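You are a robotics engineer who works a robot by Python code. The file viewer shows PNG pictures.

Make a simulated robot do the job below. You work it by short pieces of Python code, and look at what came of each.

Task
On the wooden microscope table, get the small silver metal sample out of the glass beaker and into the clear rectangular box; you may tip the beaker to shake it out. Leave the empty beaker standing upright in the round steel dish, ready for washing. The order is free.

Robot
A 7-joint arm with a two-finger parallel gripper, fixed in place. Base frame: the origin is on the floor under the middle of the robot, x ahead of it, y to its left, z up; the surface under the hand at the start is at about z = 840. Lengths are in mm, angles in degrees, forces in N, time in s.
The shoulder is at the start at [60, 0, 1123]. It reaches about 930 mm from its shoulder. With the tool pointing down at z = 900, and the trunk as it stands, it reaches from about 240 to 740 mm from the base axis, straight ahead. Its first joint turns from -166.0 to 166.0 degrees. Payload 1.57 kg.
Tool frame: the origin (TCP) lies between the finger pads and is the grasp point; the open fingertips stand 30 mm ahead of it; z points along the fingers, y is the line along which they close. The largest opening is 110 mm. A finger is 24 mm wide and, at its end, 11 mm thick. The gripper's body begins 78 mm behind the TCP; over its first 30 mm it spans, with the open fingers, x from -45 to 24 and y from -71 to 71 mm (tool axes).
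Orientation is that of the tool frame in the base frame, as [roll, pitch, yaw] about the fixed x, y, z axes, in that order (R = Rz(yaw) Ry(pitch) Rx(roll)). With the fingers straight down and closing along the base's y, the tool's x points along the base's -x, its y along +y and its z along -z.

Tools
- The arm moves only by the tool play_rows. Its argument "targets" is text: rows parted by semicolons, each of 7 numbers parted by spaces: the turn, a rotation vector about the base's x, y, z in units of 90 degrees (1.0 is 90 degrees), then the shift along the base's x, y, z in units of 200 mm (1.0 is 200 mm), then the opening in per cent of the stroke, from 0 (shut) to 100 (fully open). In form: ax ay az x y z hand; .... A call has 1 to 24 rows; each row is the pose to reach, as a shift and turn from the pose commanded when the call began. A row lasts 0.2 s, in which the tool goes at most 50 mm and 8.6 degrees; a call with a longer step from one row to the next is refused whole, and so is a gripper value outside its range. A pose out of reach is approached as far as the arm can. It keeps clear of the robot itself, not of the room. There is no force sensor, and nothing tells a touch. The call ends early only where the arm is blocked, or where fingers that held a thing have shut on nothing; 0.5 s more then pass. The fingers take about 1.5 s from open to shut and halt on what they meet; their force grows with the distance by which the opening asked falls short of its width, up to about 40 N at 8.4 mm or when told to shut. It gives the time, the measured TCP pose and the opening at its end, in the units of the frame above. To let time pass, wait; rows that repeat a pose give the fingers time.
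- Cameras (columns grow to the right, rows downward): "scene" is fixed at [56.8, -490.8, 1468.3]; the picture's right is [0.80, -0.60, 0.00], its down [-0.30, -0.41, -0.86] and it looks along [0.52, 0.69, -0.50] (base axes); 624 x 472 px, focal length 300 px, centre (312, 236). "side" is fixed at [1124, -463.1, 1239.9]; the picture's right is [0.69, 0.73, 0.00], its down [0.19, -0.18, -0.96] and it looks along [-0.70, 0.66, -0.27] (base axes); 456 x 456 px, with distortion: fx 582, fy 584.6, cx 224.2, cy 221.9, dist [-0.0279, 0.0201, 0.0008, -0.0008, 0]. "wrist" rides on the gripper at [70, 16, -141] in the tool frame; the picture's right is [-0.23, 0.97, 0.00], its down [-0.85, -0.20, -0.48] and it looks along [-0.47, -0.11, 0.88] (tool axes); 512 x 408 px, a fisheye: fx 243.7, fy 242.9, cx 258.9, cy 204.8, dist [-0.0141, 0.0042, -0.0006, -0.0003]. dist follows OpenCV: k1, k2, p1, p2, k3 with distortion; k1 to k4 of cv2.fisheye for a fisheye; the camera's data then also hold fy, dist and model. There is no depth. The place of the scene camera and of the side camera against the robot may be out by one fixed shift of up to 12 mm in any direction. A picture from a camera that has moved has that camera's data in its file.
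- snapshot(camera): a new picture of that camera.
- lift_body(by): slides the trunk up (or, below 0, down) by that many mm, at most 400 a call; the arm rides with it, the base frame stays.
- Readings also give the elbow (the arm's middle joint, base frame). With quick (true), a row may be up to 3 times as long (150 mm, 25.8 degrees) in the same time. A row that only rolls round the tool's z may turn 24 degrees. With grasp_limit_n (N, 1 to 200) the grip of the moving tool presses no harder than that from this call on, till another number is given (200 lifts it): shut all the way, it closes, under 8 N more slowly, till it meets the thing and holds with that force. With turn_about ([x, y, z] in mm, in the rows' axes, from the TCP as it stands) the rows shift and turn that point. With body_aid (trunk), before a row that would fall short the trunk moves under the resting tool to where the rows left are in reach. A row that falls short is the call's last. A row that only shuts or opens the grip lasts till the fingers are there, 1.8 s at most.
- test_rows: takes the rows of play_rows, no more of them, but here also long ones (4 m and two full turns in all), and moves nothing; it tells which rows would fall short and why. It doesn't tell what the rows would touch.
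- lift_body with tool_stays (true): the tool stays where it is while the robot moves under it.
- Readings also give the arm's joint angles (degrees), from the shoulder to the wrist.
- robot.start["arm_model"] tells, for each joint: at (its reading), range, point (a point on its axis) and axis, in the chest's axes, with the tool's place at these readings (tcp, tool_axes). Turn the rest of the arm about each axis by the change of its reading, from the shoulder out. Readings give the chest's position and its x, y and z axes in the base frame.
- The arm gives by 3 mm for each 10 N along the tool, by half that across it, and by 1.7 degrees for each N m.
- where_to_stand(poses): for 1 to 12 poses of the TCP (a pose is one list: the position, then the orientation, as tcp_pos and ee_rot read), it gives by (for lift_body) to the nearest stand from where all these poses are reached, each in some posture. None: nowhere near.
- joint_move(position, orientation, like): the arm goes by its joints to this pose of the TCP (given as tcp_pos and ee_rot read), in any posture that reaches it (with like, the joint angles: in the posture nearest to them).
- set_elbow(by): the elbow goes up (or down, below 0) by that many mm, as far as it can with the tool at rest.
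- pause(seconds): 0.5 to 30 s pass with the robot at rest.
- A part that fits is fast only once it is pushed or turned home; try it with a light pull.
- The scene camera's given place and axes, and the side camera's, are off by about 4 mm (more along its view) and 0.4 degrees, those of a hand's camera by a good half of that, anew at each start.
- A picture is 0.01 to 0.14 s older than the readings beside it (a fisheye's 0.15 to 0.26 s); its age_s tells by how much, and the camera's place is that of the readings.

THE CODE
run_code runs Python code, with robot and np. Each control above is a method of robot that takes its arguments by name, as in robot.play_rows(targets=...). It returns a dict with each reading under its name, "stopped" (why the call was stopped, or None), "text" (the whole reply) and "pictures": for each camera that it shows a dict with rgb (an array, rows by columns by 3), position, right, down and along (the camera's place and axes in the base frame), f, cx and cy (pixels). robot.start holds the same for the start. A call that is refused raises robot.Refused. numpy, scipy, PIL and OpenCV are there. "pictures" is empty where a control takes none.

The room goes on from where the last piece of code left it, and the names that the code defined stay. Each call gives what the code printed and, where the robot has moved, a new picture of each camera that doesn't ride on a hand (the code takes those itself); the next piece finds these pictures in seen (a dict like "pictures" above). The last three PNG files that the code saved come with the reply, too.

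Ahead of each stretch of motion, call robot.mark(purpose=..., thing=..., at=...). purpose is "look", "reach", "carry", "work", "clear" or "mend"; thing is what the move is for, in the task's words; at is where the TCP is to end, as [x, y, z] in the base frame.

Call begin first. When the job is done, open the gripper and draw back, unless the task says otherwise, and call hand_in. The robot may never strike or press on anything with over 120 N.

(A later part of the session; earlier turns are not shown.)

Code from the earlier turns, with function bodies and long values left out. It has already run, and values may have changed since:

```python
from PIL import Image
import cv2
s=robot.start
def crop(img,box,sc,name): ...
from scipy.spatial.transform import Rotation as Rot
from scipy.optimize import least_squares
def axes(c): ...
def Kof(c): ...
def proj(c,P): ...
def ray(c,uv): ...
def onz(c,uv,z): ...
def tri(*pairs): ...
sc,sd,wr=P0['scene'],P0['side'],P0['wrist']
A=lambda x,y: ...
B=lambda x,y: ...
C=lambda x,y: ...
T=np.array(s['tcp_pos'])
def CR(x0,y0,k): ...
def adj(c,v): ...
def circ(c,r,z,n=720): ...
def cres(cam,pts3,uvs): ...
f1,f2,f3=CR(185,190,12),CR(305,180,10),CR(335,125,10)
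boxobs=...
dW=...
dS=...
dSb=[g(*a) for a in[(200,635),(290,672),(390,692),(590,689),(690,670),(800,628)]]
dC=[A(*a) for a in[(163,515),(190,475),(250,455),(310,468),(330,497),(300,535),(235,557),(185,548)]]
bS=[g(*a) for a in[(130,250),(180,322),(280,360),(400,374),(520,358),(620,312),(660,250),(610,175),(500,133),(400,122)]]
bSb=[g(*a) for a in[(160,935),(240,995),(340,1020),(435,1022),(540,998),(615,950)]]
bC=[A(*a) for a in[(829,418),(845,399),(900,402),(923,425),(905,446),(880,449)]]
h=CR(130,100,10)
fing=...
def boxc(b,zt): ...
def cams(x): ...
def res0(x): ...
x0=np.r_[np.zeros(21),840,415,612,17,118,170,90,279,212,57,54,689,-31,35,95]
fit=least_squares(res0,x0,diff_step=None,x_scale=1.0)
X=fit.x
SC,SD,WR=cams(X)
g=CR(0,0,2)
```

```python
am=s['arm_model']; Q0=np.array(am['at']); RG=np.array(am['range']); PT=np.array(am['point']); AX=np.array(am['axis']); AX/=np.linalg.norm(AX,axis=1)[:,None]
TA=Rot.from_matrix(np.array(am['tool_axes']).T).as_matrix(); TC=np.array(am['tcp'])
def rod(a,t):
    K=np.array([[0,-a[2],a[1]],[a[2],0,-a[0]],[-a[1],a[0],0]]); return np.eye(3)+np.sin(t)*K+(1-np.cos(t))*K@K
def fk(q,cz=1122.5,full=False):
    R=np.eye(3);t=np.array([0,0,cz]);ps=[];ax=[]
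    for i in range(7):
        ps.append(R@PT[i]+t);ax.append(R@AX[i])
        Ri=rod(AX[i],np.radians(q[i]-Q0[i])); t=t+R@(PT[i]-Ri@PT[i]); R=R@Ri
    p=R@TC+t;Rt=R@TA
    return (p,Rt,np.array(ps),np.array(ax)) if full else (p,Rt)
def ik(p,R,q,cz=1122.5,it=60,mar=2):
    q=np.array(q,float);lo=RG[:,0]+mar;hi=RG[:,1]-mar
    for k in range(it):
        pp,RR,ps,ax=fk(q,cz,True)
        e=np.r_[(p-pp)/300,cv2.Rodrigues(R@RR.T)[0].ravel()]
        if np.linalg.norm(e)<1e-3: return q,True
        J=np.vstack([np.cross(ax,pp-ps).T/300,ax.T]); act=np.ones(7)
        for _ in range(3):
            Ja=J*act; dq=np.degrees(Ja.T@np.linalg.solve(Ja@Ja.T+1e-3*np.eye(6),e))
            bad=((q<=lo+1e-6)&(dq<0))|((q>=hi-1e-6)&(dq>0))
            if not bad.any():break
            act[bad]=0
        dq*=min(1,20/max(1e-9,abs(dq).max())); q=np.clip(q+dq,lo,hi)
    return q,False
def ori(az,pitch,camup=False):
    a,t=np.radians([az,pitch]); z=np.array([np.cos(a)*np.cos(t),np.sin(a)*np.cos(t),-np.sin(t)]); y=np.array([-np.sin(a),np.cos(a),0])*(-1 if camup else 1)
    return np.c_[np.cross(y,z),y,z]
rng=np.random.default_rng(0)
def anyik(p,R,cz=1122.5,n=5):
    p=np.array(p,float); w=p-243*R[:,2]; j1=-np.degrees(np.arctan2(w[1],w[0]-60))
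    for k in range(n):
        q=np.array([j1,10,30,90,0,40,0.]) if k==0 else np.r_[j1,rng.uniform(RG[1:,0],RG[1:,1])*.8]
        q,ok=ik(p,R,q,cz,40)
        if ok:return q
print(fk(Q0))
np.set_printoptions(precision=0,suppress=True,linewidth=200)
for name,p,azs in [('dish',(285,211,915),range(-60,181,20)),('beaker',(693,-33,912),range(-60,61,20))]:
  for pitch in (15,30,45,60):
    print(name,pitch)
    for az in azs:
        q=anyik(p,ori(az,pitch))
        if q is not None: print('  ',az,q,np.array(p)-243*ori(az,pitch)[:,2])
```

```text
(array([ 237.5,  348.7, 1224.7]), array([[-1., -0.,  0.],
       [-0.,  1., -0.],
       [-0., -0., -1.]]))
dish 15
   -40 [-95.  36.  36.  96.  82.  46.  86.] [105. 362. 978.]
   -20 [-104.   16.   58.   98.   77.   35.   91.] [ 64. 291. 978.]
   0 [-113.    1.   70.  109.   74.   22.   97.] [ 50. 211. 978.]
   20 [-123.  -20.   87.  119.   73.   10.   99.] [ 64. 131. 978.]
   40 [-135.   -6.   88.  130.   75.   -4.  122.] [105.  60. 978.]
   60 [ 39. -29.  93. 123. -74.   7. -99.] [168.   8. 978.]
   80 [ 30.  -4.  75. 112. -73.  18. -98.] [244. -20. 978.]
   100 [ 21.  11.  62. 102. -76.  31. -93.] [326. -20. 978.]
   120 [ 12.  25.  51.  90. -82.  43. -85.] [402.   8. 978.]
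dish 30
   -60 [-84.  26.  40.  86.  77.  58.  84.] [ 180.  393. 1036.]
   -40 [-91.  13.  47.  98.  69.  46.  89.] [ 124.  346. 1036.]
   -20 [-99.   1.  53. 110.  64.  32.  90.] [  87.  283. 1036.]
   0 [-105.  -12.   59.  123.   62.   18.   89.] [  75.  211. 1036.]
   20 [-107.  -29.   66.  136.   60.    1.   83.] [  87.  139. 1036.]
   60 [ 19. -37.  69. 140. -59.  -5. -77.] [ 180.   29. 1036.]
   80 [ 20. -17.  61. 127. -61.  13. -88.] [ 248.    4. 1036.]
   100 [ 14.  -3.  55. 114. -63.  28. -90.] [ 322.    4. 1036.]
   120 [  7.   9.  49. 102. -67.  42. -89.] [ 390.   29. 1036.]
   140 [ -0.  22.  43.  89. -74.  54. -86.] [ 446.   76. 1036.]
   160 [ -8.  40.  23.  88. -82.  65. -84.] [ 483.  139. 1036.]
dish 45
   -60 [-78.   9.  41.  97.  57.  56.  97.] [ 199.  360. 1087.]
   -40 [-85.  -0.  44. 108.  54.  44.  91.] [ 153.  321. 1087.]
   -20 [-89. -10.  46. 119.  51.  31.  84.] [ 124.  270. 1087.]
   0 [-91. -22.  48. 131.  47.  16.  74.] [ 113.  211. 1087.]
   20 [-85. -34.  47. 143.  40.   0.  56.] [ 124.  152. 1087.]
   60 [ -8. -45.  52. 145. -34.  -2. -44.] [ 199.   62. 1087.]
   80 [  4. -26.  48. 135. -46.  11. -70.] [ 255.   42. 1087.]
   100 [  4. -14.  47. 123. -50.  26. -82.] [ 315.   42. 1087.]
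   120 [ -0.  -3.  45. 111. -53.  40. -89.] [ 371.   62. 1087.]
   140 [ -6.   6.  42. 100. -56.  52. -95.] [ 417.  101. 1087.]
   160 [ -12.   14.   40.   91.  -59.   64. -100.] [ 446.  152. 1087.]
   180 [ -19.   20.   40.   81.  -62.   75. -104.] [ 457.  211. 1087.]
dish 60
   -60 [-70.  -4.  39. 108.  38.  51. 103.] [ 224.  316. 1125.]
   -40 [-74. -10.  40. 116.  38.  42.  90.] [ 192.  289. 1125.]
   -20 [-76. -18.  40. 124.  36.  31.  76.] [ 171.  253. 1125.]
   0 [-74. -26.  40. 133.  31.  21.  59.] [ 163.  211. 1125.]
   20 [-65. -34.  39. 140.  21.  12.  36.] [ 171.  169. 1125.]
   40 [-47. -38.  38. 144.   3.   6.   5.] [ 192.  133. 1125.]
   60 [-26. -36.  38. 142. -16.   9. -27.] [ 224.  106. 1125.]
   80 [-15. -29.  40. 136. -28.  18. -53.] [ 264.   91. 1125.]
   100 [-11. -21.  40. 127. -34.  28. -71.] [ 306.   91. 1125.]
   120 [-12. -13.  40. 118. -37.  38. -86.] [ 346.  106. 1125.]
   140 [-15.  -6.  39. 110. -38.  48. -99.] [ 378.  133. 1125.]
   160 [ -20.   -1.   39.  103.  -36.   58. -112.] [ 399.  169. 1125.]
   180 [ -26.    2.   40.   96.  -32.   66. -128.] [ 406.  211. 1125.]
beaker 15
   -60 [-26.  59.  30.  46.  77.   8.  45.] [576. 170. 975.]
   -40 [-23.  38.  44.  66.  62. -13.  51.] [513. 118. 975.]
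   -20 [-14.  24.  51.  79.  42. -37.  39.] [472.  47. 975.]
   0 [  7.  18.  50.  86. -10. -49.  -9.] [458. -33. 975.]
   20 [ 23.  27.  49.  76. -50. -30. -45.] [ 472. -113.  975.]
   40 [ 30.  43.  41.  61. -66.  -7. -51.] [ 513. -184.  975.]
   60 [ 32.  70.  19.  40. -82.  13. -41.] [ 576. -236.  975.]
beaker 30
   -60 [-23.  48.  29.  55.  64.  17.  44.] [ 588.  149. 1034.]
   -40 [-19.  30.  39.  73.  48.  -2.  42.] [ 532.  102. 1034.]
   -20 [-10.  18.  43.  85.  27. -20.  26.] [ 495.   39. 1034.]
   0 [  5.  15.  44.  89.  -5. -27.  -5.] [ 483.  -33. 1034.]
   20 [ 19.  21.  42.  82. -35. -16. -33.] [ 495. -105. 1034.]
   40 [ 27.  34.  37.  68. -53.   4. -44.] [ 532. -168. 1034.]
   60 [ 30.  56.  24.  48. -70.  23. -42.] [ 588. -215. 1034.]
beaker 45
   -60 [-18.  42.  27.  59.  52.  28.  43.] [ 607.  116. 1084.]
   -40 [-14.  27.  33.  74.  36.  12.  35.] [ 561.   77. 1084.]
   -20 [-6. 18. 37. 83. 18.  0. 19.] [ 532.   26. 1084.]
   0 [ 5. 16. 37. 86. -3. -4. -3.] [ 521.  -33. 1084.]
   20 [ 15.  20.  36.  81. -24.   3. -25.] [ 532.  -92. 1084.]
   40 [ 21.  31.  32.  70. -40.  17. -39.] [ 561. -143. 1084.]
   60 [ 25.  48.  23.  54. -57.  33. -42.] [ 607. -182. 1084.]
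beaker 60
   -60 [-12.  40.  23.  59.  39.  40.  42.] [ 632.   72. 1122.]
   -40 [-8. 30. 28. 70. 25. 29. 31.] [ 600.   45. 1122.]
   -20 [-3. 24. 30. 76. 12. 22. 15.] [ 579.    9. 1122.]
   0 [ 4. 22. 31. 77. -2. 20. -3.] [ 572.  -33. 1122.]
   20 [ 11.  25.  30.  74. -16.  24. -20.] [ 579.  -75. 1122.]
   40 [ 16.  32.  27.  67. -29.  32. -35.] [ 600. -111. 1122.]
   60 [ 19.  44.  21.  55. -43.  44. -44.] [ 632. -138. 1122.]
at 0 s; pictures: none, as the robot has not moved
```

```python
ZT=X[21]; BOX=X[22:28].copy(); DISH=X[28:32].copy(); BK=X[32:36].copy()
PITCH=35; HC=74; AH=14; BH=94; BR=35
def grid(xr,yr,zr,st=5):
    g=[np.linspace(a,b,max(2,int(abs(b-a)/st)+1)) for a,b in(xr,yr,zr)]; G=np.stack(np.meshgrid(*g,indexing='ij'),-1)
    m=np.ones(G.shape[:3],bool); m[1:-1,1:-1,1:-1]=False; return G[m]
def handpts(w=70):
    L=[]
    for sg in(1,-1):
        L+= [grid((-12,12),(sg*w/2,sg*(w/2+11)),(0,30)),grid((-12,12),(sg*w/2,sg*(w/2+18)),(-78,0))]
    L+=[grid((-26,26),(-73,73),(-135,-78)),grid((-46,-24),(-25,25),(-125,-78)),grid((45,95),(-10,42),(-170,-120),8),grid((-48,48),(-48,48),(-200,-135),10),grid((-60,60),(-70,70),(-300,-200),12)]
    return np.vstack(L)
HP=handpts()
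a=np.linspace(0,2*np.pi,48,endpoint=False)
BP=np.array([[BR*np.cos(t),BR*np.sin(t),z] for t in a for z in np.linspace(0,BH,20)])  # beaker frame: x = approach azimuth
RG0=ori(0,PITCH); TB=np.array([0,0,HC])-AH*RG0[:,2]   # tool in beaker frame
def Rz(a): return Rot.from_euler('z',a,degrees=True).as_matrix()
def Ry(a): return Rot.from_euler('y',a,degrees=True).as_matrix()
def boxdist(P,b=None):
    b=BOX if b is None else b
    q=(P-[b[0],b[1],ZT])@Rz(b[2]); dx=abs(q[:,0])-b[3]/2; dy=abs(q[:,1])-b[4]/2
    sdf=np.hypot(np.maximum(dx,0),np.maximum(dy,0))+np.minimum(np.maximum(dx,dy),0)
    dh=np.maximum(abs(sdf+1.5)-1.5,0); return np.hypot(dh,np.maximum(q[:,2]-b[5],0)).min()
def pourpose(lip,d,Tt,phi):
    Rb=Rz(d)@Ry(Tt)@Rz(phi); lb=Rz(-phi)@[BR,0,0]+[0,0,BH]; ob=np.array(lip)-Rb@lb
    return ob,Rb
def tool(ob,Rb): return ob+Rb@TB,Rb@RG0
RIM=ZT+BOX[5]
for phi in(25,35,45):
  for d in(-73.5,-90):
    print('phi',phi,'d',d); q=np.array([-60,20,30,80,0,20,60.])
    dv=np.array([np.cos(np.radians(-73.5)),np.sin(np.radians(-73.5)),0])
    for Tt,dz in[(60,62),(75,40),(90,14),(100,2),(110,-8),(120,-14),(130,-14)]:
        ob,Rb=pourpose(np.r_[BOX[:2],RIM+dz]+dv*5,d,Tt,phi); p,R=tool(ob,Rb); q,ok=ik(p,R,q)
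        print('  ',Tt,p,'az %.0f pitch %.0f'%(np.degrees(np.arctan2(R[1,2],R[0,2])),-np.degrees(np.arcsin(R[2,2]))),q,ok,'hand %.0f beaker %.0f minz %.0f'%(boxdist(HP@R.T+p),boxdist(BP@Rb.T+ob),(HP@R.T+p)[:,2].min()))
for az in(-30,-40,-50,-60):
    p,R=tool(np.r_[DISH[:2],ZT+3],Rz(az)); q=anyik(p,R); W=handpts(90)@R.T+p
    dp=np.linalg.norm(np.maximum(W-[181,184,950],0),axis=1).min()
    dd=np.hypot(np.hypot(*(W[:,:2]-DISH[:2]).T)-DISH[2],np.maximum(W[:,2]-ZT-DISH[3],0)).min()
    print(az,p,q,dp,dd)
```

```text
phi 25 d -73.5
   60 [ 411.  633. 1033.] az 36 pitch 68 [-67.  53.   7.  38.  24.  62. 104.] True hand 54 beaker 16 minz 987
   75 [ 414.  624. 1018.] az 63 pitch 60 [-60.  33.  23.  54.  -2.  41. 124.] True hand 40 beaker 16 minz 970
   90 [417. 613. 997.] az 75 pitch 48 [-53.  25.  31.  64. -16.  20. 130.] True hand 25 beaker 14 minz 949
   100 [420. 605. 986.] az 80 pitch 39 [-49.  23.  35.  67. -24.   8. 130.] True hand 20 beaker 17 minz 940
   110 [422. 597. 976.] az 83 pitch 30 [-45.  24.  39.  69. -33.  -4. 128.] True hand 10 beaker 22 minz 934
   120 [424. 590. 969.] az 85 pitch 21 [-41.  27.  42.  68. -42. -14. 126.] True hand 5 beaker 24 minz 931
   130 [426. 582. 966.] az 86 pitch 12 [-38.  32.  44.  65. -52. -22. 122.] True hand 3 beaker 23 minz 928
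phi 25 d -90
   60 [ 420.  636. 1033.] az 20 pitch 68 [-69.  64. -10.  42.  33.  64. 113.] False hand 58 beaker 17 minz 987
   75 [ 420.  626. 1018.] az 46 pitch 60 [-64.  45.  -1.  66.  12.  41. 133.] True hand 44 beaker 16 minz 970
   90 [420. 615. 997.] az 59 pitch 48 [-60.  35.   5.  83.   1.  15. 141.] True hand 31 beaker 14 minz 949
   100 [420. 607. 986.] az 63 pitch 39 [-57.  32.   9.  90.  -5.  -1. 143.] True hand 20 beaker 18 minz 940
   110 [420. 599. 976.] az 66 pitch 30 [-54.  31.  13.  94. -11. -17. 143.] True hand 11 beaker 23 minz 934
   120 [420. 591. 969.] az 68 pitch 21 [-51.  32.  16.  96. -19. -31. 140.] True hand 5 beaker 22 minz 931
   130 [420. 583. 966.] az 69 pitch 12 [-48.  36.  19.  95. -30. -44. 134.] True hand 2 beaker 19 minz 928
phi 35 d -73.5
   60 [ 410.  632. 1032.] az 35 pitch 60 [-69.  42.  14.  49.  24.  47. 101.] True hand 51 beaker 16 minz 983
   75 [ 412.  623. 1017.] az 55 pitch 53 [-62.  27.  25.  63.   5.  29. 117.] True hand 40 beaker 16 minz 965
   90 [416. 613. 996.] az 67 pitch 42 [-56.  21.  32.  71.  -8.   9. 123.] True hand 24 beaker 14 minz 944
   100 [418. 605. 985.] az 72 pitch 34 [-52.  20.  36.  74. -16.  -4. 124.] True hand 15 beaker 17 minz 935
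   110 [420. 597. 975.] az 75 pitch 26 [-48.  21.  39.  75. -25. -16. 123.] True hand 7 beaker 22 minz 929
   120 [422. 590. 968.] az 77 pitch 17 [-44.  24.  43.  74. -35. -26. 121.] True hand 0 beaker 24 minz 926
   130 [424. 583. 965.] az 78 pitch 8 [-41.  30.  45.  70. -46. -34. 117.] True hand 0 beaker 23 minz 910
phi 35 d -90
   60 [ 419.  636. 1032.] az 19 pitch 60 [-73.  63.  -1.  32.  48.  57.  96.] True hand 56 beaker 17 minz 983
   75 [ 419.  626. 1017.] az 39 pitch 53 [-68.  28.  34.  47.  21.  35. 125.] True hand 45 beaker 16 minz 965
   90 [419. 615. 996.] az 51 pitch 42 [-64.  15.  47.  58.  10.  12. 136.] True hand 26 beaker 14 minz 944
   100 [419. 607. 985.] az 55 pitch 34 [-62.  11.  53.  63.   5.  -2. 141.] True hand 16 beaker 18 minz 935
   110 [419. 599. 975.] az 59 pitch 26 [-59.   9.  58.  66.   1. -17. 144.] True hand 7 beaker 23 minz 929
   120 [419. 591. 968.] az 61 pitch 17 [-57.   9.  63.  66.  -4. -31. 146.] True hand 0 beaker 22 minz 926
   130 [419. 584. 965.] az 62 pitch 8 [-55.  12.  66.  65.  -9. -44. 146.] True hand 0 beaker 20 minz 910
phi 45 d -73.5
   60 [ 408.  631. 1031.] az 36 pitch 52 [-70.  34.  19.  58.  25.  34.  98.] True hand 49 beaker 16 minz 978
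   75 [ 411.  622. 1016.] az 51 pitch 45 [-65.  23.  27.  69.  10.  16. 112.] True hand 40 beaker 16 minz 961
   90 [414. 612. 994.] az 61 pitch 35 [-59.  18.  34.  76.  -2.  -3. 119.] True hand 21 beaker 14 minz 940
   100 [416. 605. 984.] az 65 pitch 28 [-55.  18.  38.  78.  -9. -15. 121.] True hand 12 beaker 17 minz 931
   110 [419. 597. 974.] az 68 pitch 20 [-52.  20.  41.  79. -18. -27. 121.] True hand 3 beaker 22 minz 925
   120 [421. 590. 967.] az 70 pitch 12 [-48.  23.  44.  77. -27. -38. 119.] True hand 0 beaker 24 minz 919
   130 [423. 583. 964.] az 71 pitch 4 [-45.  28.  47.  73. -39. -46. 114.] True hand 0 beaker 23 minz 891
phi 45 d -90
   60 [ 417.  635. 1031.] az 20 pitch 52 [-75.  49.  11.  43.  43.  43. 100.] True hand 56 beaker 17 minz 978
   75 [ 417.  626. 1016.] az 35 pitch 45 [-71.  29.  27.  59.  27.  23. 121.] True hand 44 beaker 16 minz 961
   90 [417. 615. 994.] az 45 pitch 35 [-68.  20.  37.  69.  19.   1. 134.] True hand 23 beaker 14 minz 940
   100 [417. 607. 984.] az 49 pitch 28 [-67.  18.  42.  74.  16. -13. 140.] True hand 12 beaker 18 minz 931
   110 [417. 599. 974.] az 52 pitch 20 [-65.  17.  46.  76.  14. -27. 146.] True hand 2 beaker 23 minz 925
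   120 [417. 592. 967.] az 54 pitch 12 [-64.  18.  50.  76.  13. -41. 152.] True hand 0 beaker 22 minz 919
   130 [417. 584. 964.] az 54 pitch 4 [-63.  21.  53.  74.  15. -53. 160.] True hand 0 beaker 20 minz 891
-30 [275. 217. 926.] [-95.   2.  47. 107.  63.  41.  88.] 8.570128773337457 3.1436666079745184
-40 [276. 219. 926.] [-91.   8.  45. 101.  66.  47.  88.] 24.935670071489373 3.1436666079745246
-50 [278. 220. 926.] [-87.  15.  42.  95.  69.  53.  88.] 34.351570348162305 3.1436666079745437
-60 [279. 221. 926.] [-83.  21.  39.  89.  73.  59.  86.] 40.83220000524331 3.143666607974512
at 0 s; pictures: none, as the robot has not moved
```

```python
np.set_printoptions(precision=1,suppress=True,linewidth=200)
HC=71;AH=13;TB=np.array([0,0,HC])-AH*RG0[:,2]
def rv(R): return Rot.from_matrix(R).as_rotvec(degrees=True)
def eul(e): return Rot.from_euler('xyz',e,degrees=True).as_matrix()
CMD=[np.array(s['tcp_pos']),eul(s['ee_rot'])]; LAST=s
def bez(P,t):
    P=[np.array(p,float) for p in P]
    while len(P)>1: P=[a*(1-t)+b*t for a,b in zip(P,P[1:])]
    return P[0]
def ss(t,a=0,b=1):
    t=np.clip((t-a)/(b-a),0,1); return t*t*(3-2*t)
def timed(f,n,acc=.25,dec=.3,wr_=50/8.6):
    u=np.linspace(0,1,401); S=[f(t) for t in u]
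    L=np.r_[0,np.cumsum([np.hypot(np.linalg.norm(b[0]-a[0]),wr_*np.linalg.norm(rv(b[1]@a[1].T))) for a,b in zip(S,S[1:])])]
    tt=np.linspace(0,1,1001); v=np.minimum(np.minimum(.12+tt/acc,.08+(1-tt)/dec),1); c=np.r_[0,np.cumsum(v[1:])]; c/=c[-1]
    return [f(np.interp(np.interp(k/n,tt,c)*L[-1],L,u)) for k in range(1,n+1)]
def rows(PS):
    return '; '.join(' '.join('%.5f'%v for v in np.r_[rv(R@CMD[1].T)/90,(p-CMD[0])/200])+' %.1f'%g for p,R,g in PS)
def check(PS,show=False):
    pr=CMD;m=[0,0];q=np.array(LAST['joint angles'])
    for p,R,g in PS:
        m=np.maximum(m,[np.linalg.norm(p-pr[0]),np.linalg.norm(rv(R@pr[1].T))]);pr=(p,R)
        q,ok=ik(p,R,q,LAST['chest position'][2])
        if show or not ok: print(p,q,ok)
    print('max step',m,'end q',q); print(robot.test_rows(targets=rows(PS))['text'])
def play(PS,**k):
    global LAST
    r=robot.play_rows(targets=rows(PS),**k); LAST=r
    CMD[0],CMD[1]=PS[-1][0].copy(),PS[-1][1].copy()
    print(r['text']); print('err',np.array(r['tcp_pos'])-CMD[0],rv(eul(r['ee_rot'])@CMD[1].T)); return r
pg,Rg=tool(np.r_[BK[:2],ZT],Rz(0)); pre=pg-85*Rg[:,2]
p0,R0=CMD[0].copy(),CMD[1].copy(); dR=rv(Rg@R0.T)
f=lambda t:(bez([p0,p0+[110,-150,-30],pre-90*Rg[:,2]+[0,15,15],pre],t),Rot.from_rotvec(dR*ss(t,-.15,1.0)*ss(t,0,.1),degrees=True).as_matrix()@R0,100)
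PS=timed(f,19); print(pg,pre); check(PS,True)
```

```text
[682.7 -33.1 919.1] [613.1 -33.1 967.8]
[ 244.9  342.5 1223.7] [-64.4  -6.3   6.4  90.7  13.5  89.1  51. ] True
[ 255.2  328.7 1220.3] [-66.8  -0.3  -6.7  99.1  32.8  86.6  34.1] True
[ 268.3  311.4 1215.2] [-68.    0.1 -10.4 103.4  44.9  82.7  23.4] True
[ 289.2  284.5 1205.8] [-64.7  -4.1  -9.6 108.7  42.5  78.3  22.6] True
[ 313.8  253.6 1193.1] [-60.1  -8.5  -8.7 114.4  39.2  73.   21.7] True
[ 338.3  223.7 1179. ] [-55.2 -12.4  -7.7 119.7  35.9  67.1  20.5] True
[ 362.6  194.7 1163.9] [-49.7 -15.7  -6.6 124.6  32.2  60.6  19.2] True
[ 386.8  166.6 1147.9] [-43.6 -18.3  -5.4 129.   28.2  53.5  17.8] True
[ 411.   139.2 1131.1] [-37.1 -20.   -4.  132.8  23.9  45.6  16.1] True
[ 435.4  112.6 1113.4] [-30.1 -20.6  -2.3 135.8  19.5  36.9  14.2] True
[ 460.    86.7 1095. ] [-23.  -19.9  -0.4 138.   15.1  27.4  11.8] True
[ 484.9   61.6 1075.7] [-16.  -17.7   2.  139.   10.8  17.3   9.1] True
[ 510.4   37.3 1055.4] [ -9.4 -13.9   4.6 138.6   6.6   6.9   6. ] True
[ 536.4   14.2 1034.1] [ -3.4  -8.7   7.4 136.7   2.6  -3.4   2.5] True
[ 560.2   -4.7 1014.1] [  1.   -3.   10.  133.6  -0.8 -11.7  -0.8] True
[580.2 -18.5 996.9] [  4.    2.3  11.8 130.2  -3.4 -17.4  -3.4] True
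[596.2 -27.2 982.9] [  5.7   6.6  13.  127.   -5.  -20.9  -5.1] True
[607.4 -31.7 972.9] [  6.4   9.6  13.7 124.6  -5.7 -22.5  -5.9] True
[613.1 -33.1 967.8] [  6.6  11.   13.9 123.3  -5.9 -23.   -6.1] True
max step [41.5  4.1] end q [  6.6  11.   13.9 123.3  -5.9 -23.   -6.1]
every row is in reach
at 0 s; pictures: scene, side
```

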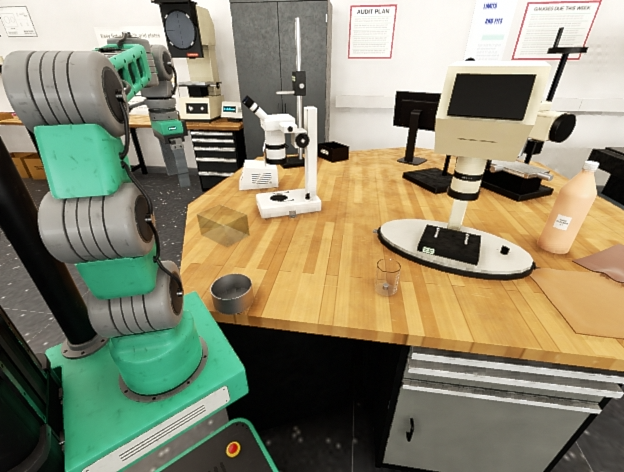

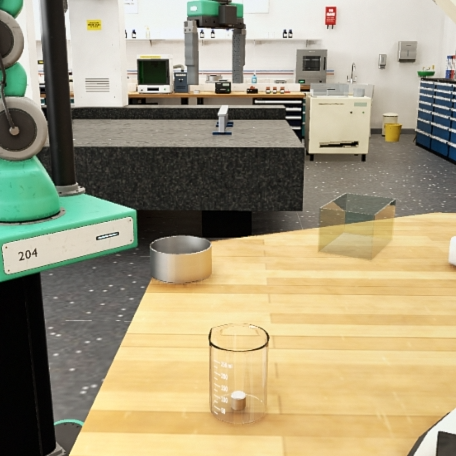

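```python
robot.mark(purpose='reach',thing='glass beaker',at=[float(v) for v in pg])
r=play(PS)
def snap(n): return robot.snapshot(camera=n)['pictures'][n]
def fix(c,n):
    sh=np.r_[X[18:21],0,0,0]; return adj(c,{'scene':X[0:6]+sh,'side':X[6:12]+sh,'wrist':X[12:18]}[n])
def over(c,box,k,name,sets):
    im=np.array(Image.fromarray(c['rgb']).crop(box).resize((int((box[2]-box[0])*k),int((box[3]-box[1])*k)),Image.BICUBIC))
    for P,col in sets:
        for u,v in proj(c,P): cv2.circle(im,(int((u+.5-box[0])*k),int((v+.5-box[1])*k)),2,col,-1)
    Image.fromarray(im).save(name)
def tips(r,w=None):
    w=r['grip_width'] if w is None else w
    P=np.array([[x,sg*(w/2+t),30] for x in(-12,12) for sg in(1,-1) for t in(0,11)]); return P@eul(r['ee_rot']).T+r['tcp_pos']
P1={n:snap(n) for n in('scene','side','wrist')}; r1=r
sets=[(np.vstack([circ(BK,BK[2],ZT+BK[3],30),circ(BK,BK[2],ZT,30)]),(255,0,0)),(tips(r),(0,0,255))]
over(fix(P1['wrist'],'wrist'),(140,120,380,320),5,'a.png',sets)
over(fix(P1['side'],'side'),(100,200,320,440),5,'b.png',sets)
over(fix(P1['scene'],'scene'),(310,200,420,310),9,'c.png',sets)
```

```text
time_s: 4.2
tcp_pos: [611.1, -34.9, 969.1]
ee_rot: [-179.9, 55.1, -179.7]
grip_width: 109.9
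joint angles: [7.3, 4.1, 25.5, 117.2, -6.6, -21.5, -6.8]
elbow: [181.6, -14.3, 1396.5]
joints allow a turn about the tool's z of: [170.0, -160.0]
trunk travel left (down, up): [-530.0, 60.0]
chest position: [0.2, -0.6, 1122.5]
chest axes: [[1.0, 0.0, -0.0003], [0.0, 1.0, 0.0], [0.0003, 0.0, 1.0]]
err [-2.  -1.8  1.3] [-0.1 -0.1  0.2]
at 4 s; pictures: scene, side, a.png, b.png, c.png
```

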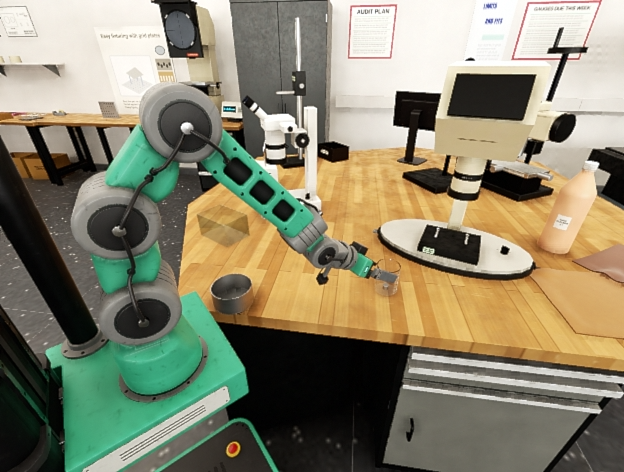

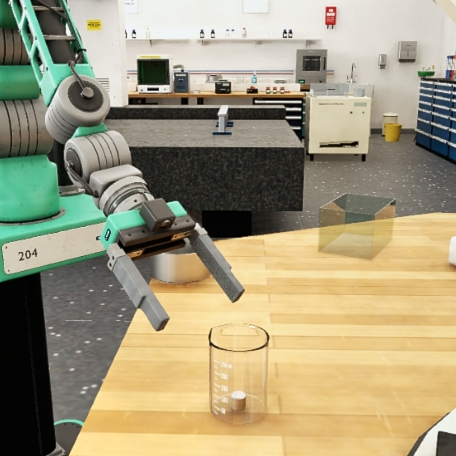

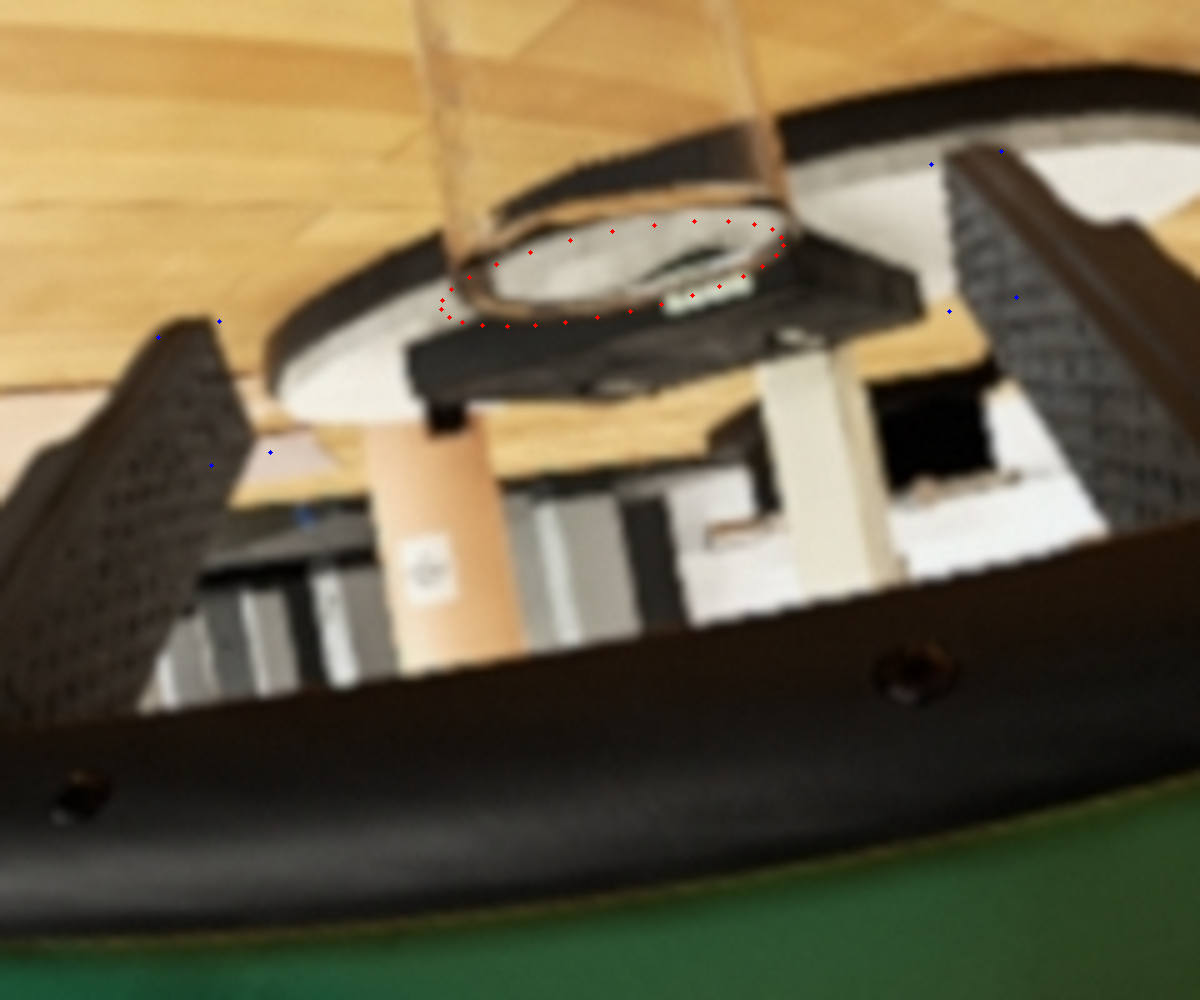

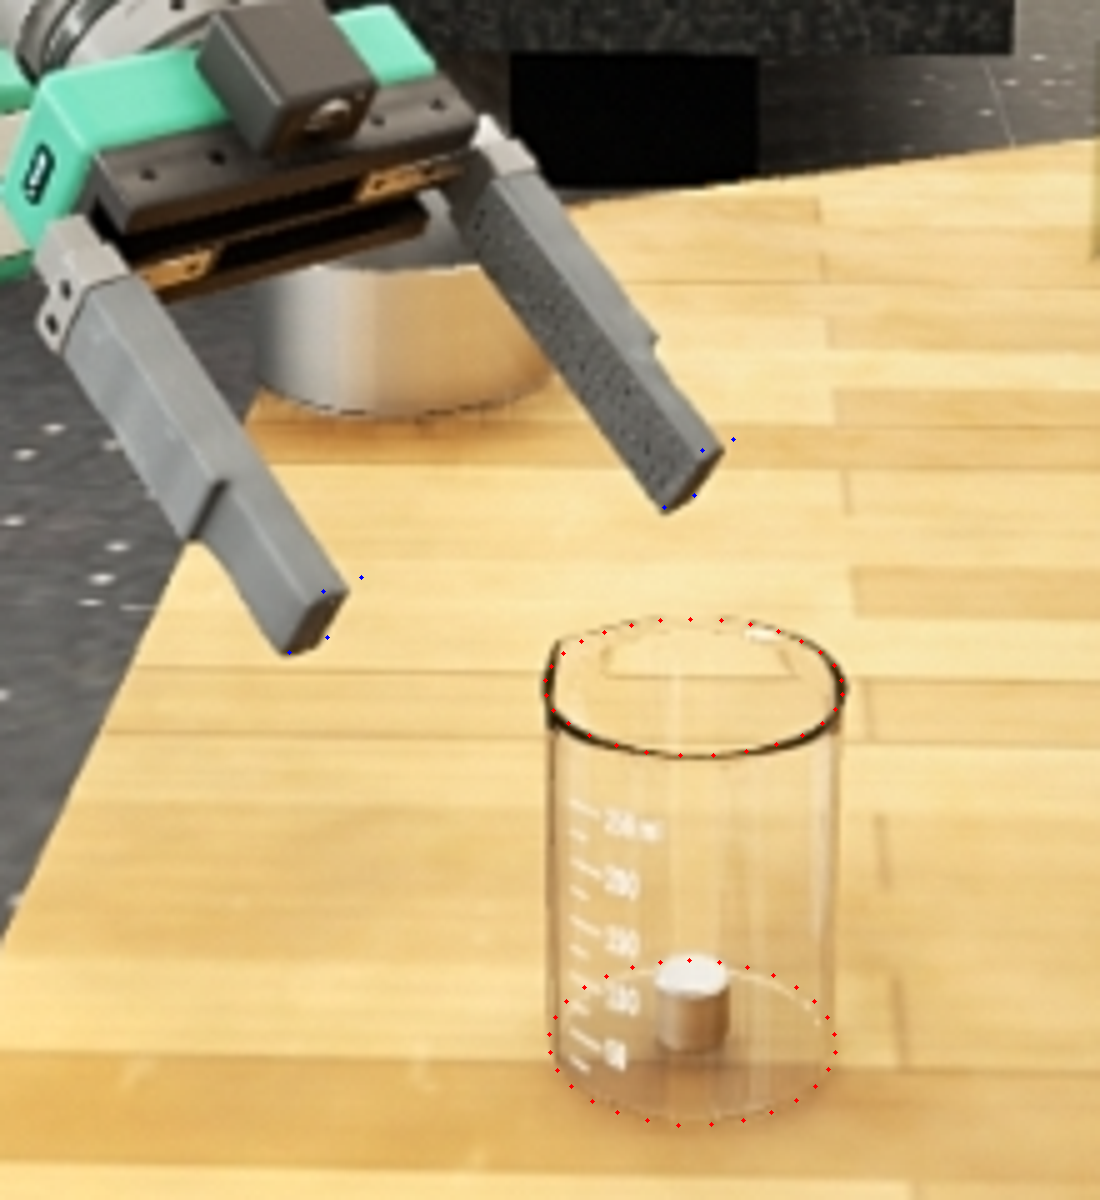

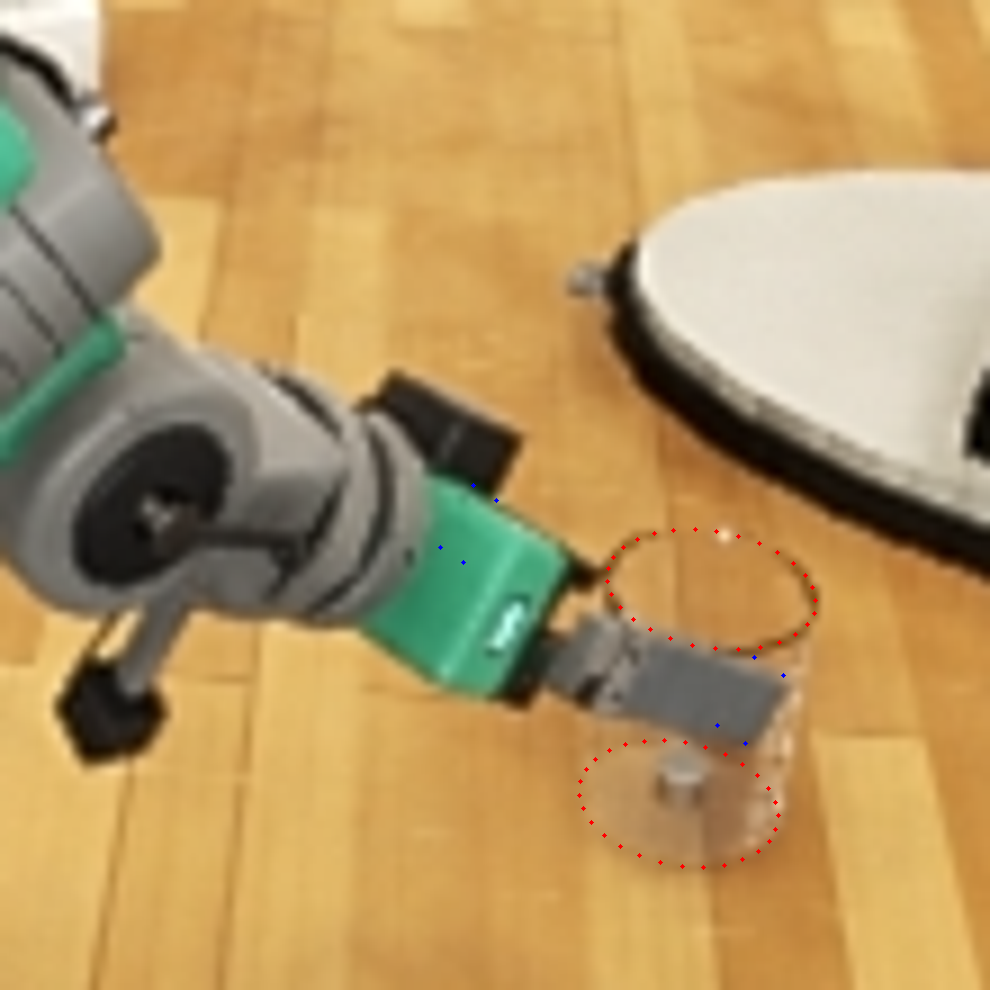

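```python
CMD[0]=np.array(r['tcp_pos']);CMD[1]=eul(r['ee_rot'])
BK[:2]=[693.5,-31.5]
pg,Rg=tool(np.r_[BK[:2],ZT],Rz(0)); p0,R0=CMD[0].copy(),CMD[1].copy(); dR=rv(Rg@R0.T)
f=lambda t:(p0+(pg-p0)*t,Rot.from_rotvec(dR*t,degrees=True).as_matrix()@R0,100)
PS=timed(f,7,.3,.5); PS.append((pg,Rg,0))
r=play(PS,grasp_limit_n=18); r2=r
P2={n:snap(n) for n in('scene','side','wrist')}
sets=[(np.vstack([circ(BK,BK[2],ZT+BK[3],30),circ(BK,BK[2],ZT,30)]),(255,0,0)),(tips(r),(0,0,255))]
over(P2['wrist'],(130,20,390,290),4,'a.png',sets)
over(fix(P2['side'],'side'),(130,260,310,440),6,'b.png',sets)
```

```text
time_s: 8.6
tcp_pos: [684.3, -31.1, 917.5]
ee_rot: [-179.9, 54.9, 179.9]
grip_width: 68.6
joint angles: [4.8, 21.0, 26.0, 100.3, -4.0, -22.2, -4.2]
elbow: [254.3, -17.7, 1347.5]
joints allow a turn about the tool's z of: [170.0, -160.0]
trunk travel left (down, up): [-530.0, 60.0]
chest position: [-0.1, -0.5, 1122.5]
chest axes: [[1.0, 0.0, 0.0], [0.0, 1.0, -0.0001], [0.0, 0.0001, 1.0]]
err [ 1.4  0.4 -1.6] [-0.1  0.1 -0.2]
at 9 s; pictures: scene, side, a.png, b.png
```

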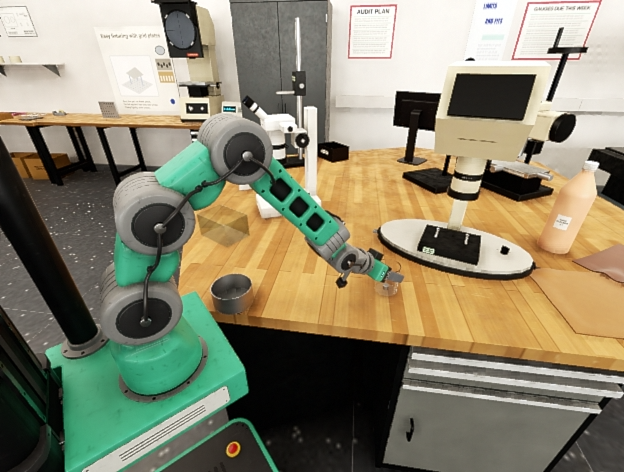

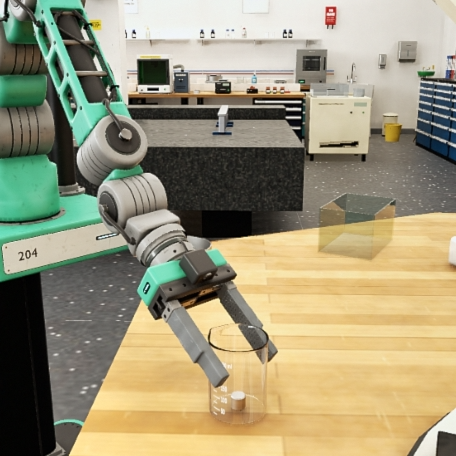

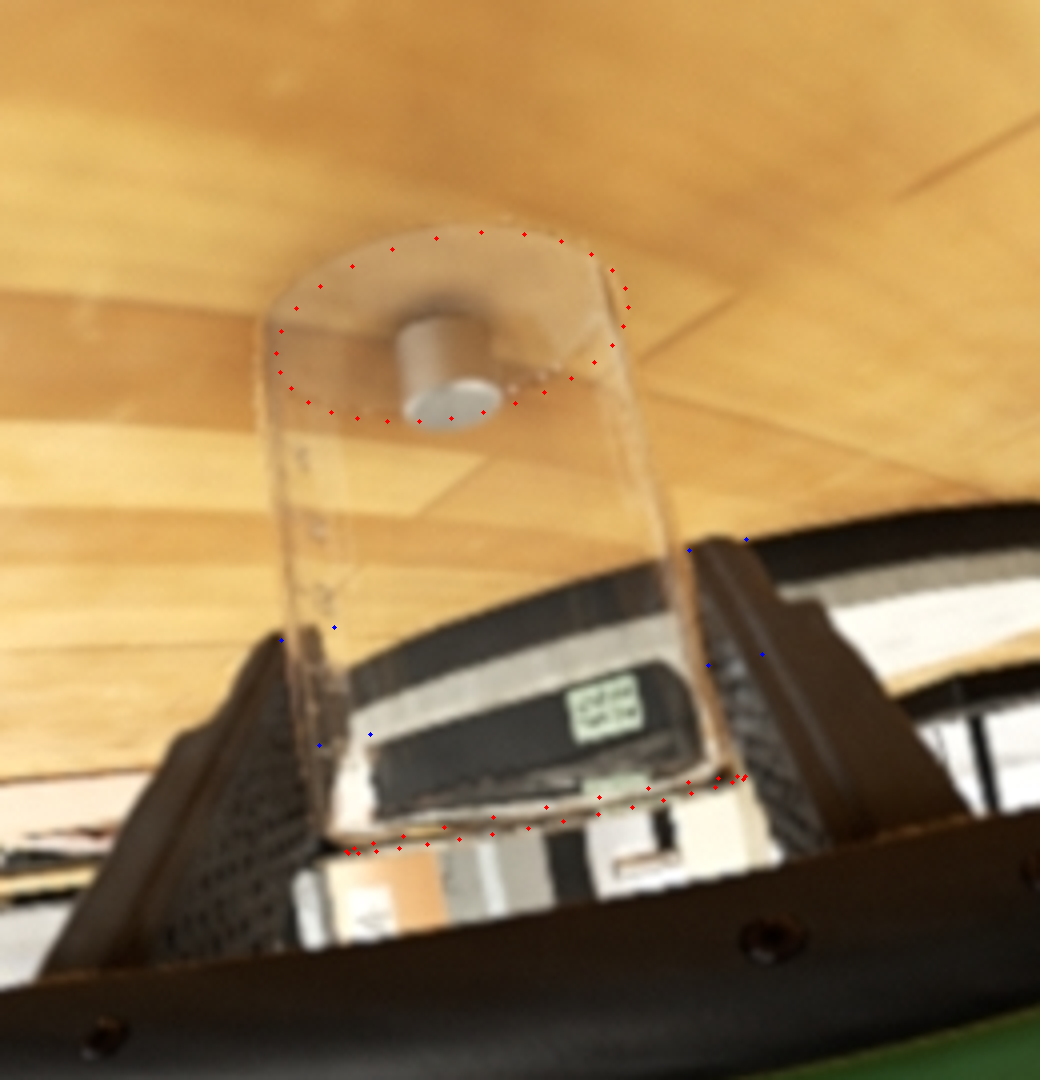

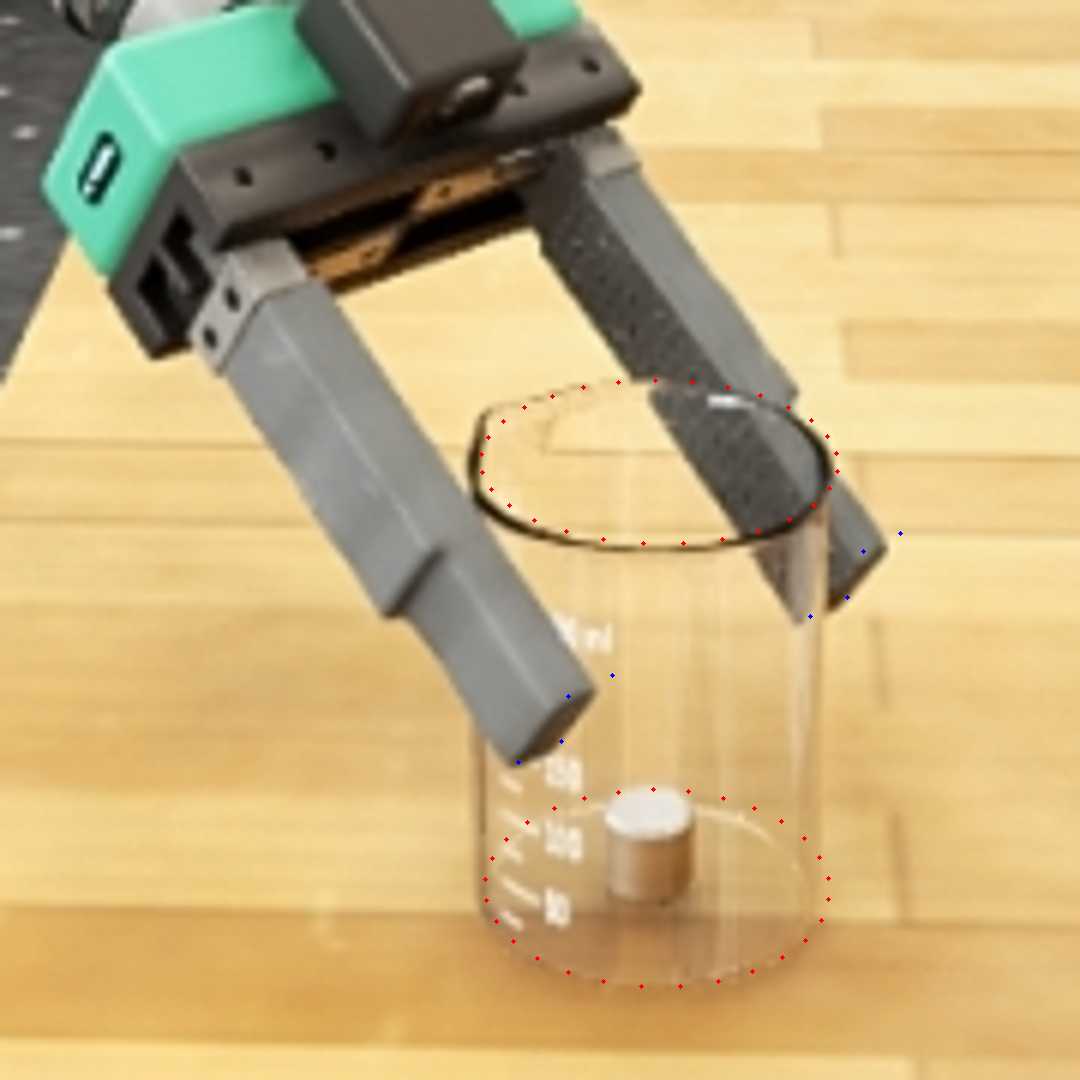

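```python
CMD[0]=CMD[0]+[1,0.4,-1.0]
PG=CMD[0].copy(); TB=np.array([-10.,0,PG[2]-ZT]); print(TB)
def beaker(p,R): Rb=R@RG0.T; return p-Rb@TB,Rb
def lipof(R):
    Rb=R@RG0.T; g=Rb.T@[0,0,-1.]; u=g[:2]/np.linalg.norm(g[:2]); return Rb@(np.r_[BR*u,BH]-TB)
def info(p,R):
    ob,Rb=beaker(p,R); b=Rb[:,2]
    return 'tcp %s tilt %.0f head %.0f lip %s hand %.0f beaker %.0f'%(p,np.degrees(np.arccos(b[2])),np.degrees(np.arctan2(b[1],b[0])),(p+lipof(R)-[BOX[0],BOX[1],RIM])@Rz(BOX[2]),boxdist(HP@R.T+p),boxdist(BP@Rb.T+ob))
Rend=ori(68,15)@Rz(157); pend=np.r_[BOX[:2],RIM+1]+Rz(BOX[2])@[3,8,0]-lipof(Rend)
Rmid=ori(58,35)@Rz(35); pmid=np.array([pend[0]-2,pend[1]+6,1040.])
def fB(t):
    R=ori(58+10*ss(t,-.3,.9)-10*ss(0,-.3,.9)*(1-t),35-20*ss(t,.45,1.25)/ss(1,.45,1.25))@Rz(35+122*(1-(1-t)**1.7))
    return pmid+(pend-pmid)*(1-(1-t)**1.35),R,0
for t in np.linspace(0,1,11): print(info(*fB(t)[:2]))
p0,R0=CMD[0].copy(),CMD[1].copy()
def fA(t):
    p=bez([p0,p0+[0,0,110],p0+[-70,200,150],pmid+[60,-170,22],pmid],t)
    return p,ori(58*ss(t,.12,1.1)/ss(1,.12,1.1),35)@Rz(35*ss(t,.68,1.2)/ss(1,.68,1.2)),0
PA=timed(fA,24,.2,.22); PB=timed(fB,24,.15,.5)
for p,R,g in PA[::2]+PA[-1:]: print(info(p,R))
check(PA); check(PA[3::4]+PB[1::2],True)
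```

```text
[-10.    0.   77.5]
tcp [ 418.1  610.2 1040. ] tilt 29 head -42 lip [ 24.4 -25.3  99.7] hand 67 beaker 34
tcp [ 418.4  609.4 1032.5] tilt 44 head -47 lip [ 20.7 -27.3  80.5] hand 61 beaker 30
tcp [ 418.6  608.7 1025.3] tilt 59 head -53 lip [ 16.  -26.5  63.3] hand 54 beaker 30
tcp [ 418.8  607.9 1018.5] tilt 71 head -58 lip [ 11.1 -23.7  48.6] hand 43 beaker 26
tcp [ 419.1  607.2 1011.9] tilt 82 head -64 lip [  6.8 -19.9  36.4] hand 38 beaker 25
tcp [ 419.3  606.6 1005.8] tilt 90 head -70 lip [  3.4 -15.7  26.4] hand 32 beaker 27
tcp [ 419.5  606.  1000. ] tilt 98 head -76 lip [  1.3 -10.8  18. ] hand 27 beaker 32
tcp [419.7 605.4 994.7] tilt 106 head -81 lip [ 0.5 -5.5 11.3] hand 24 beaker 36
tcp [419.9 604.9 990.1] tilt 114 head -85 lip [ 0.8 -0.2  6.2] hand 22 beaker 34
tcp [420.  604.5 986.2] tilt 120 head -88 lip [1.9 4.4 2.7] hand 20 beaker 32
tcp [420.1 604.2 983.7] tilt 125 head -89 lip [3. 8. 1.] hand 17 beaker 31
tcp [683.6 -30.5 927.9] tilt 0 head 0 lip [  43.2 -678.7    7.1] hand 480 beaker 569
tcp [676.6 -11.4 969.1] tilt 0 head 0 lip [  42.  -658.4   48.3] hand 469 beaker 548
tcp [ 653.4   48.3 1009.2] tilt 0 head -176 lip [  36.3 -596.2   88.4] hand 432 beaker 484
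tcp [ 625.5  116.7 1030.9] tilt 0 head 177 lip [  98.1 -532.7  110.1] hand 381 beaker 409
tcp [ 596.7  185.  1043.3] tilt 0 head -69 lip [  20.3 -455.1  122.5] hand 325 beaker 335
tcp [ 567.3  253.5 1050.4] tilt 0 head -52 lip [  81.  -373.3  129.6] hand 262 beaker 261
tcp [ 537.5  322.3 1053.9] tilt 0 head -111 lip [   3.6 -313.1  133.1] hand 194 beaker 187
tcp [ 506.8  392.9 1054.5] tilt 1 head -50 lip [  41.5 -258.   133.1] hand 131 beaker 112
tcp [ 476.2  464.2 1052.4] tilt 7 head -45 lip [  35.6 -180.5  127.4] hand 95 beaker 46
tcp [ 449.2  529.1 1048.4] tilt 15 head -43 lip [  30.4 -111.   117.5] hand 76 beaker 27
tcp [ 429.5  579.  1043.7] tilt 23 head -42 lip [ 26.5 -58.1 107.2] hand 69 beaker 38
tcp [ 419.8  605.3 1040.6] tilt 28 head -42 lip [ 24.7 -30.4 100.9] hand 68 beaker 34
tcp [ 418.1  610.2 1040. ] tilt 29 head -42 lip [ 24.4 -25.3  99.7] hand 67 beaker 34
max step [40.1  4.5] end q [-60.5  22.7  15.9  87.3   2.1  -0.8  36.5]
every row is in reach
[666.6  14.9 991.5] [ -1.5   9.3  22.9 107.5   0.2 -14.7   0.2] True
[ 611.2  150.9 1037.9] [-16.1  -1.2  21.1 115.2   1.4 -10.1   1.2] True
[ 552.4  287.8 1052.6] [-31.1  -2.7  20.2 115.4   1.5  -7.9   1.2] True
[ 491.2  429.1 1053.8] [-45.6   3.8  19.3 107.9   1.4  -6.    5.2] True
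[ 437.9  557.3 1045.9] [-56.5  15.8  17.6  94.5   1.5  -2.9  25.2] True
[ 418.1  610.2 1040. ] [-60.5  22.5  16.3  87.    2.1  -0.8  36.5] True
[ 418.2  610.  1037.8] [-60.3  22.6  16.4  87.    1.7  -1.   42. ] True
[ 418.3  609.5 1032.9] [-59.8  22.9  16.7  87.1   0.6  -1.7  54.5] True
[ 418.5  608.9 1027.2] [-59.1  23.2  17.   87.1  -0.8  -2.4  68.2] True
[ 418.7  608.2 1021.3] [-58.4  23.6  17.3  87.2  -2.4  -3.   81.8] True
[ 419.   607.6 1015.1] [-57.6  24.1  17.5  87.2  -4.1  -3.7  95.2] True
[ 419.2  606.9 1008.6] [-56.7  24.7  17.8  87.1  -6.   -4.3 108.6] True
[ 419.4  606.2 1001.8] [-55.6  25.2  18.5  87.6  -8.2  -7.3 121.2] True
[419.7 605.5 995.8] [-54.5  25.6  19.9  88.6 -10.8 -13.5 130.7] True
[419.8 605.  990.8] [-53.5  26.4  21.5  89.4 -13.4 -20.9 137. ] True
[420.  604.6 987.1] [-52.7  27.5  23.1  89.7 -16.  -27.8 140.3] True
[420.1 604.3 984.6] [-52.1  28.7  24.3  89.5 -18.2 -33.3 141.2] True
[420.1 604.2 983.7] [-51.7  29.5  25.   89.2 -19.7 -36.5 140.7] True
max step [154.   16.4] end q [-51.7  29.5  25.   89.2 -19.7 -36.5 140.7]
every row is in reach
at 9 s; pictures: scene, side
```

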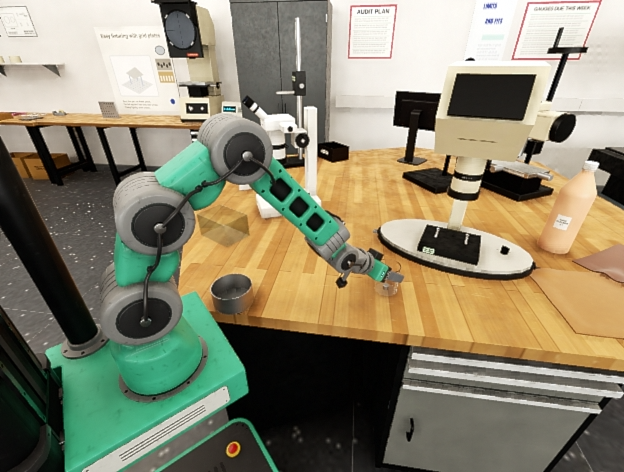

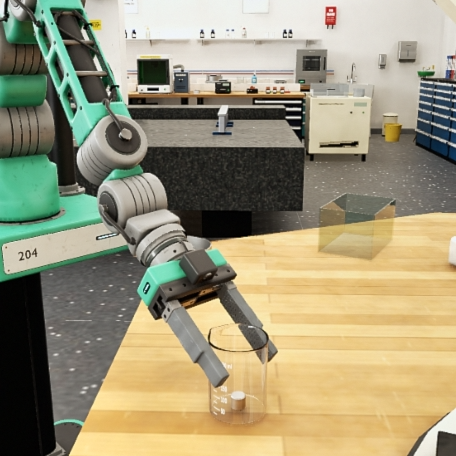

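```python
robot.mark(purpose='carry',thing='glass beaker with the metal sample, to above the clear box',at=[float(v) for v in pmid])
r=play(PA); r3=r
def boxedges(b=None):
    c=boxc(BOX if b is None else b,ZT); return np.vstack([np.linspace(c[i,t],c[(i+1)%4,t],10) for i in range(4) for t in(0,1)])
def bkpts(r):
    ob,Rb=beaker(np.array(r['tcp_pos']),eul(r['ee_rot'])); return np.vstack([circ([0,0],35,0,30),circ([0,0],35,BH,30)])@Rb.T+ob
P3={n:snap(n) for n in('scene','side','wrist')}
sets=[(bkpts(r),(255,0,0)),(boxedges(),(0,0,255))]
over(P3['wrist'],(110,0,470,300),3.2,'a.png',sets)
over(fix(P3['side'],'side'),(270,90,430,270),6,'b.png',sets)
over(fix(P3['scene'],'scene'),(165,140,275,260),9,'c.png',sets)
```

```text
time_s: 14.0
tcp_pos: [417.4, 609.6, 1036.9]
ee_rot: [141.1, 42.0, -172.6]
grip_width: 68.6
joint angles: [-60.7, 21.5, 18.5, 85.8, 2.3, -0.4, 36.6]
elbow: [153.5, 160.9, 1364.4]
joints allow a turn about the tool's z of: [130.0, -200.0]
trunk travel left (down, up): [-530.0, 60.0]
chest position: [-0.1, -0.3, 1122.5]
chest axes: [[1.0, 0.0, 0.0], [0.0, 1.0, -0.0003], [0.0, 0.0003, 1.0]]
err [-0.7 -0.6 -3.1] [-0.3  0.1 -0.2]
at 14 s; pictures: scene, side, a.png, b.png, c.png
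```

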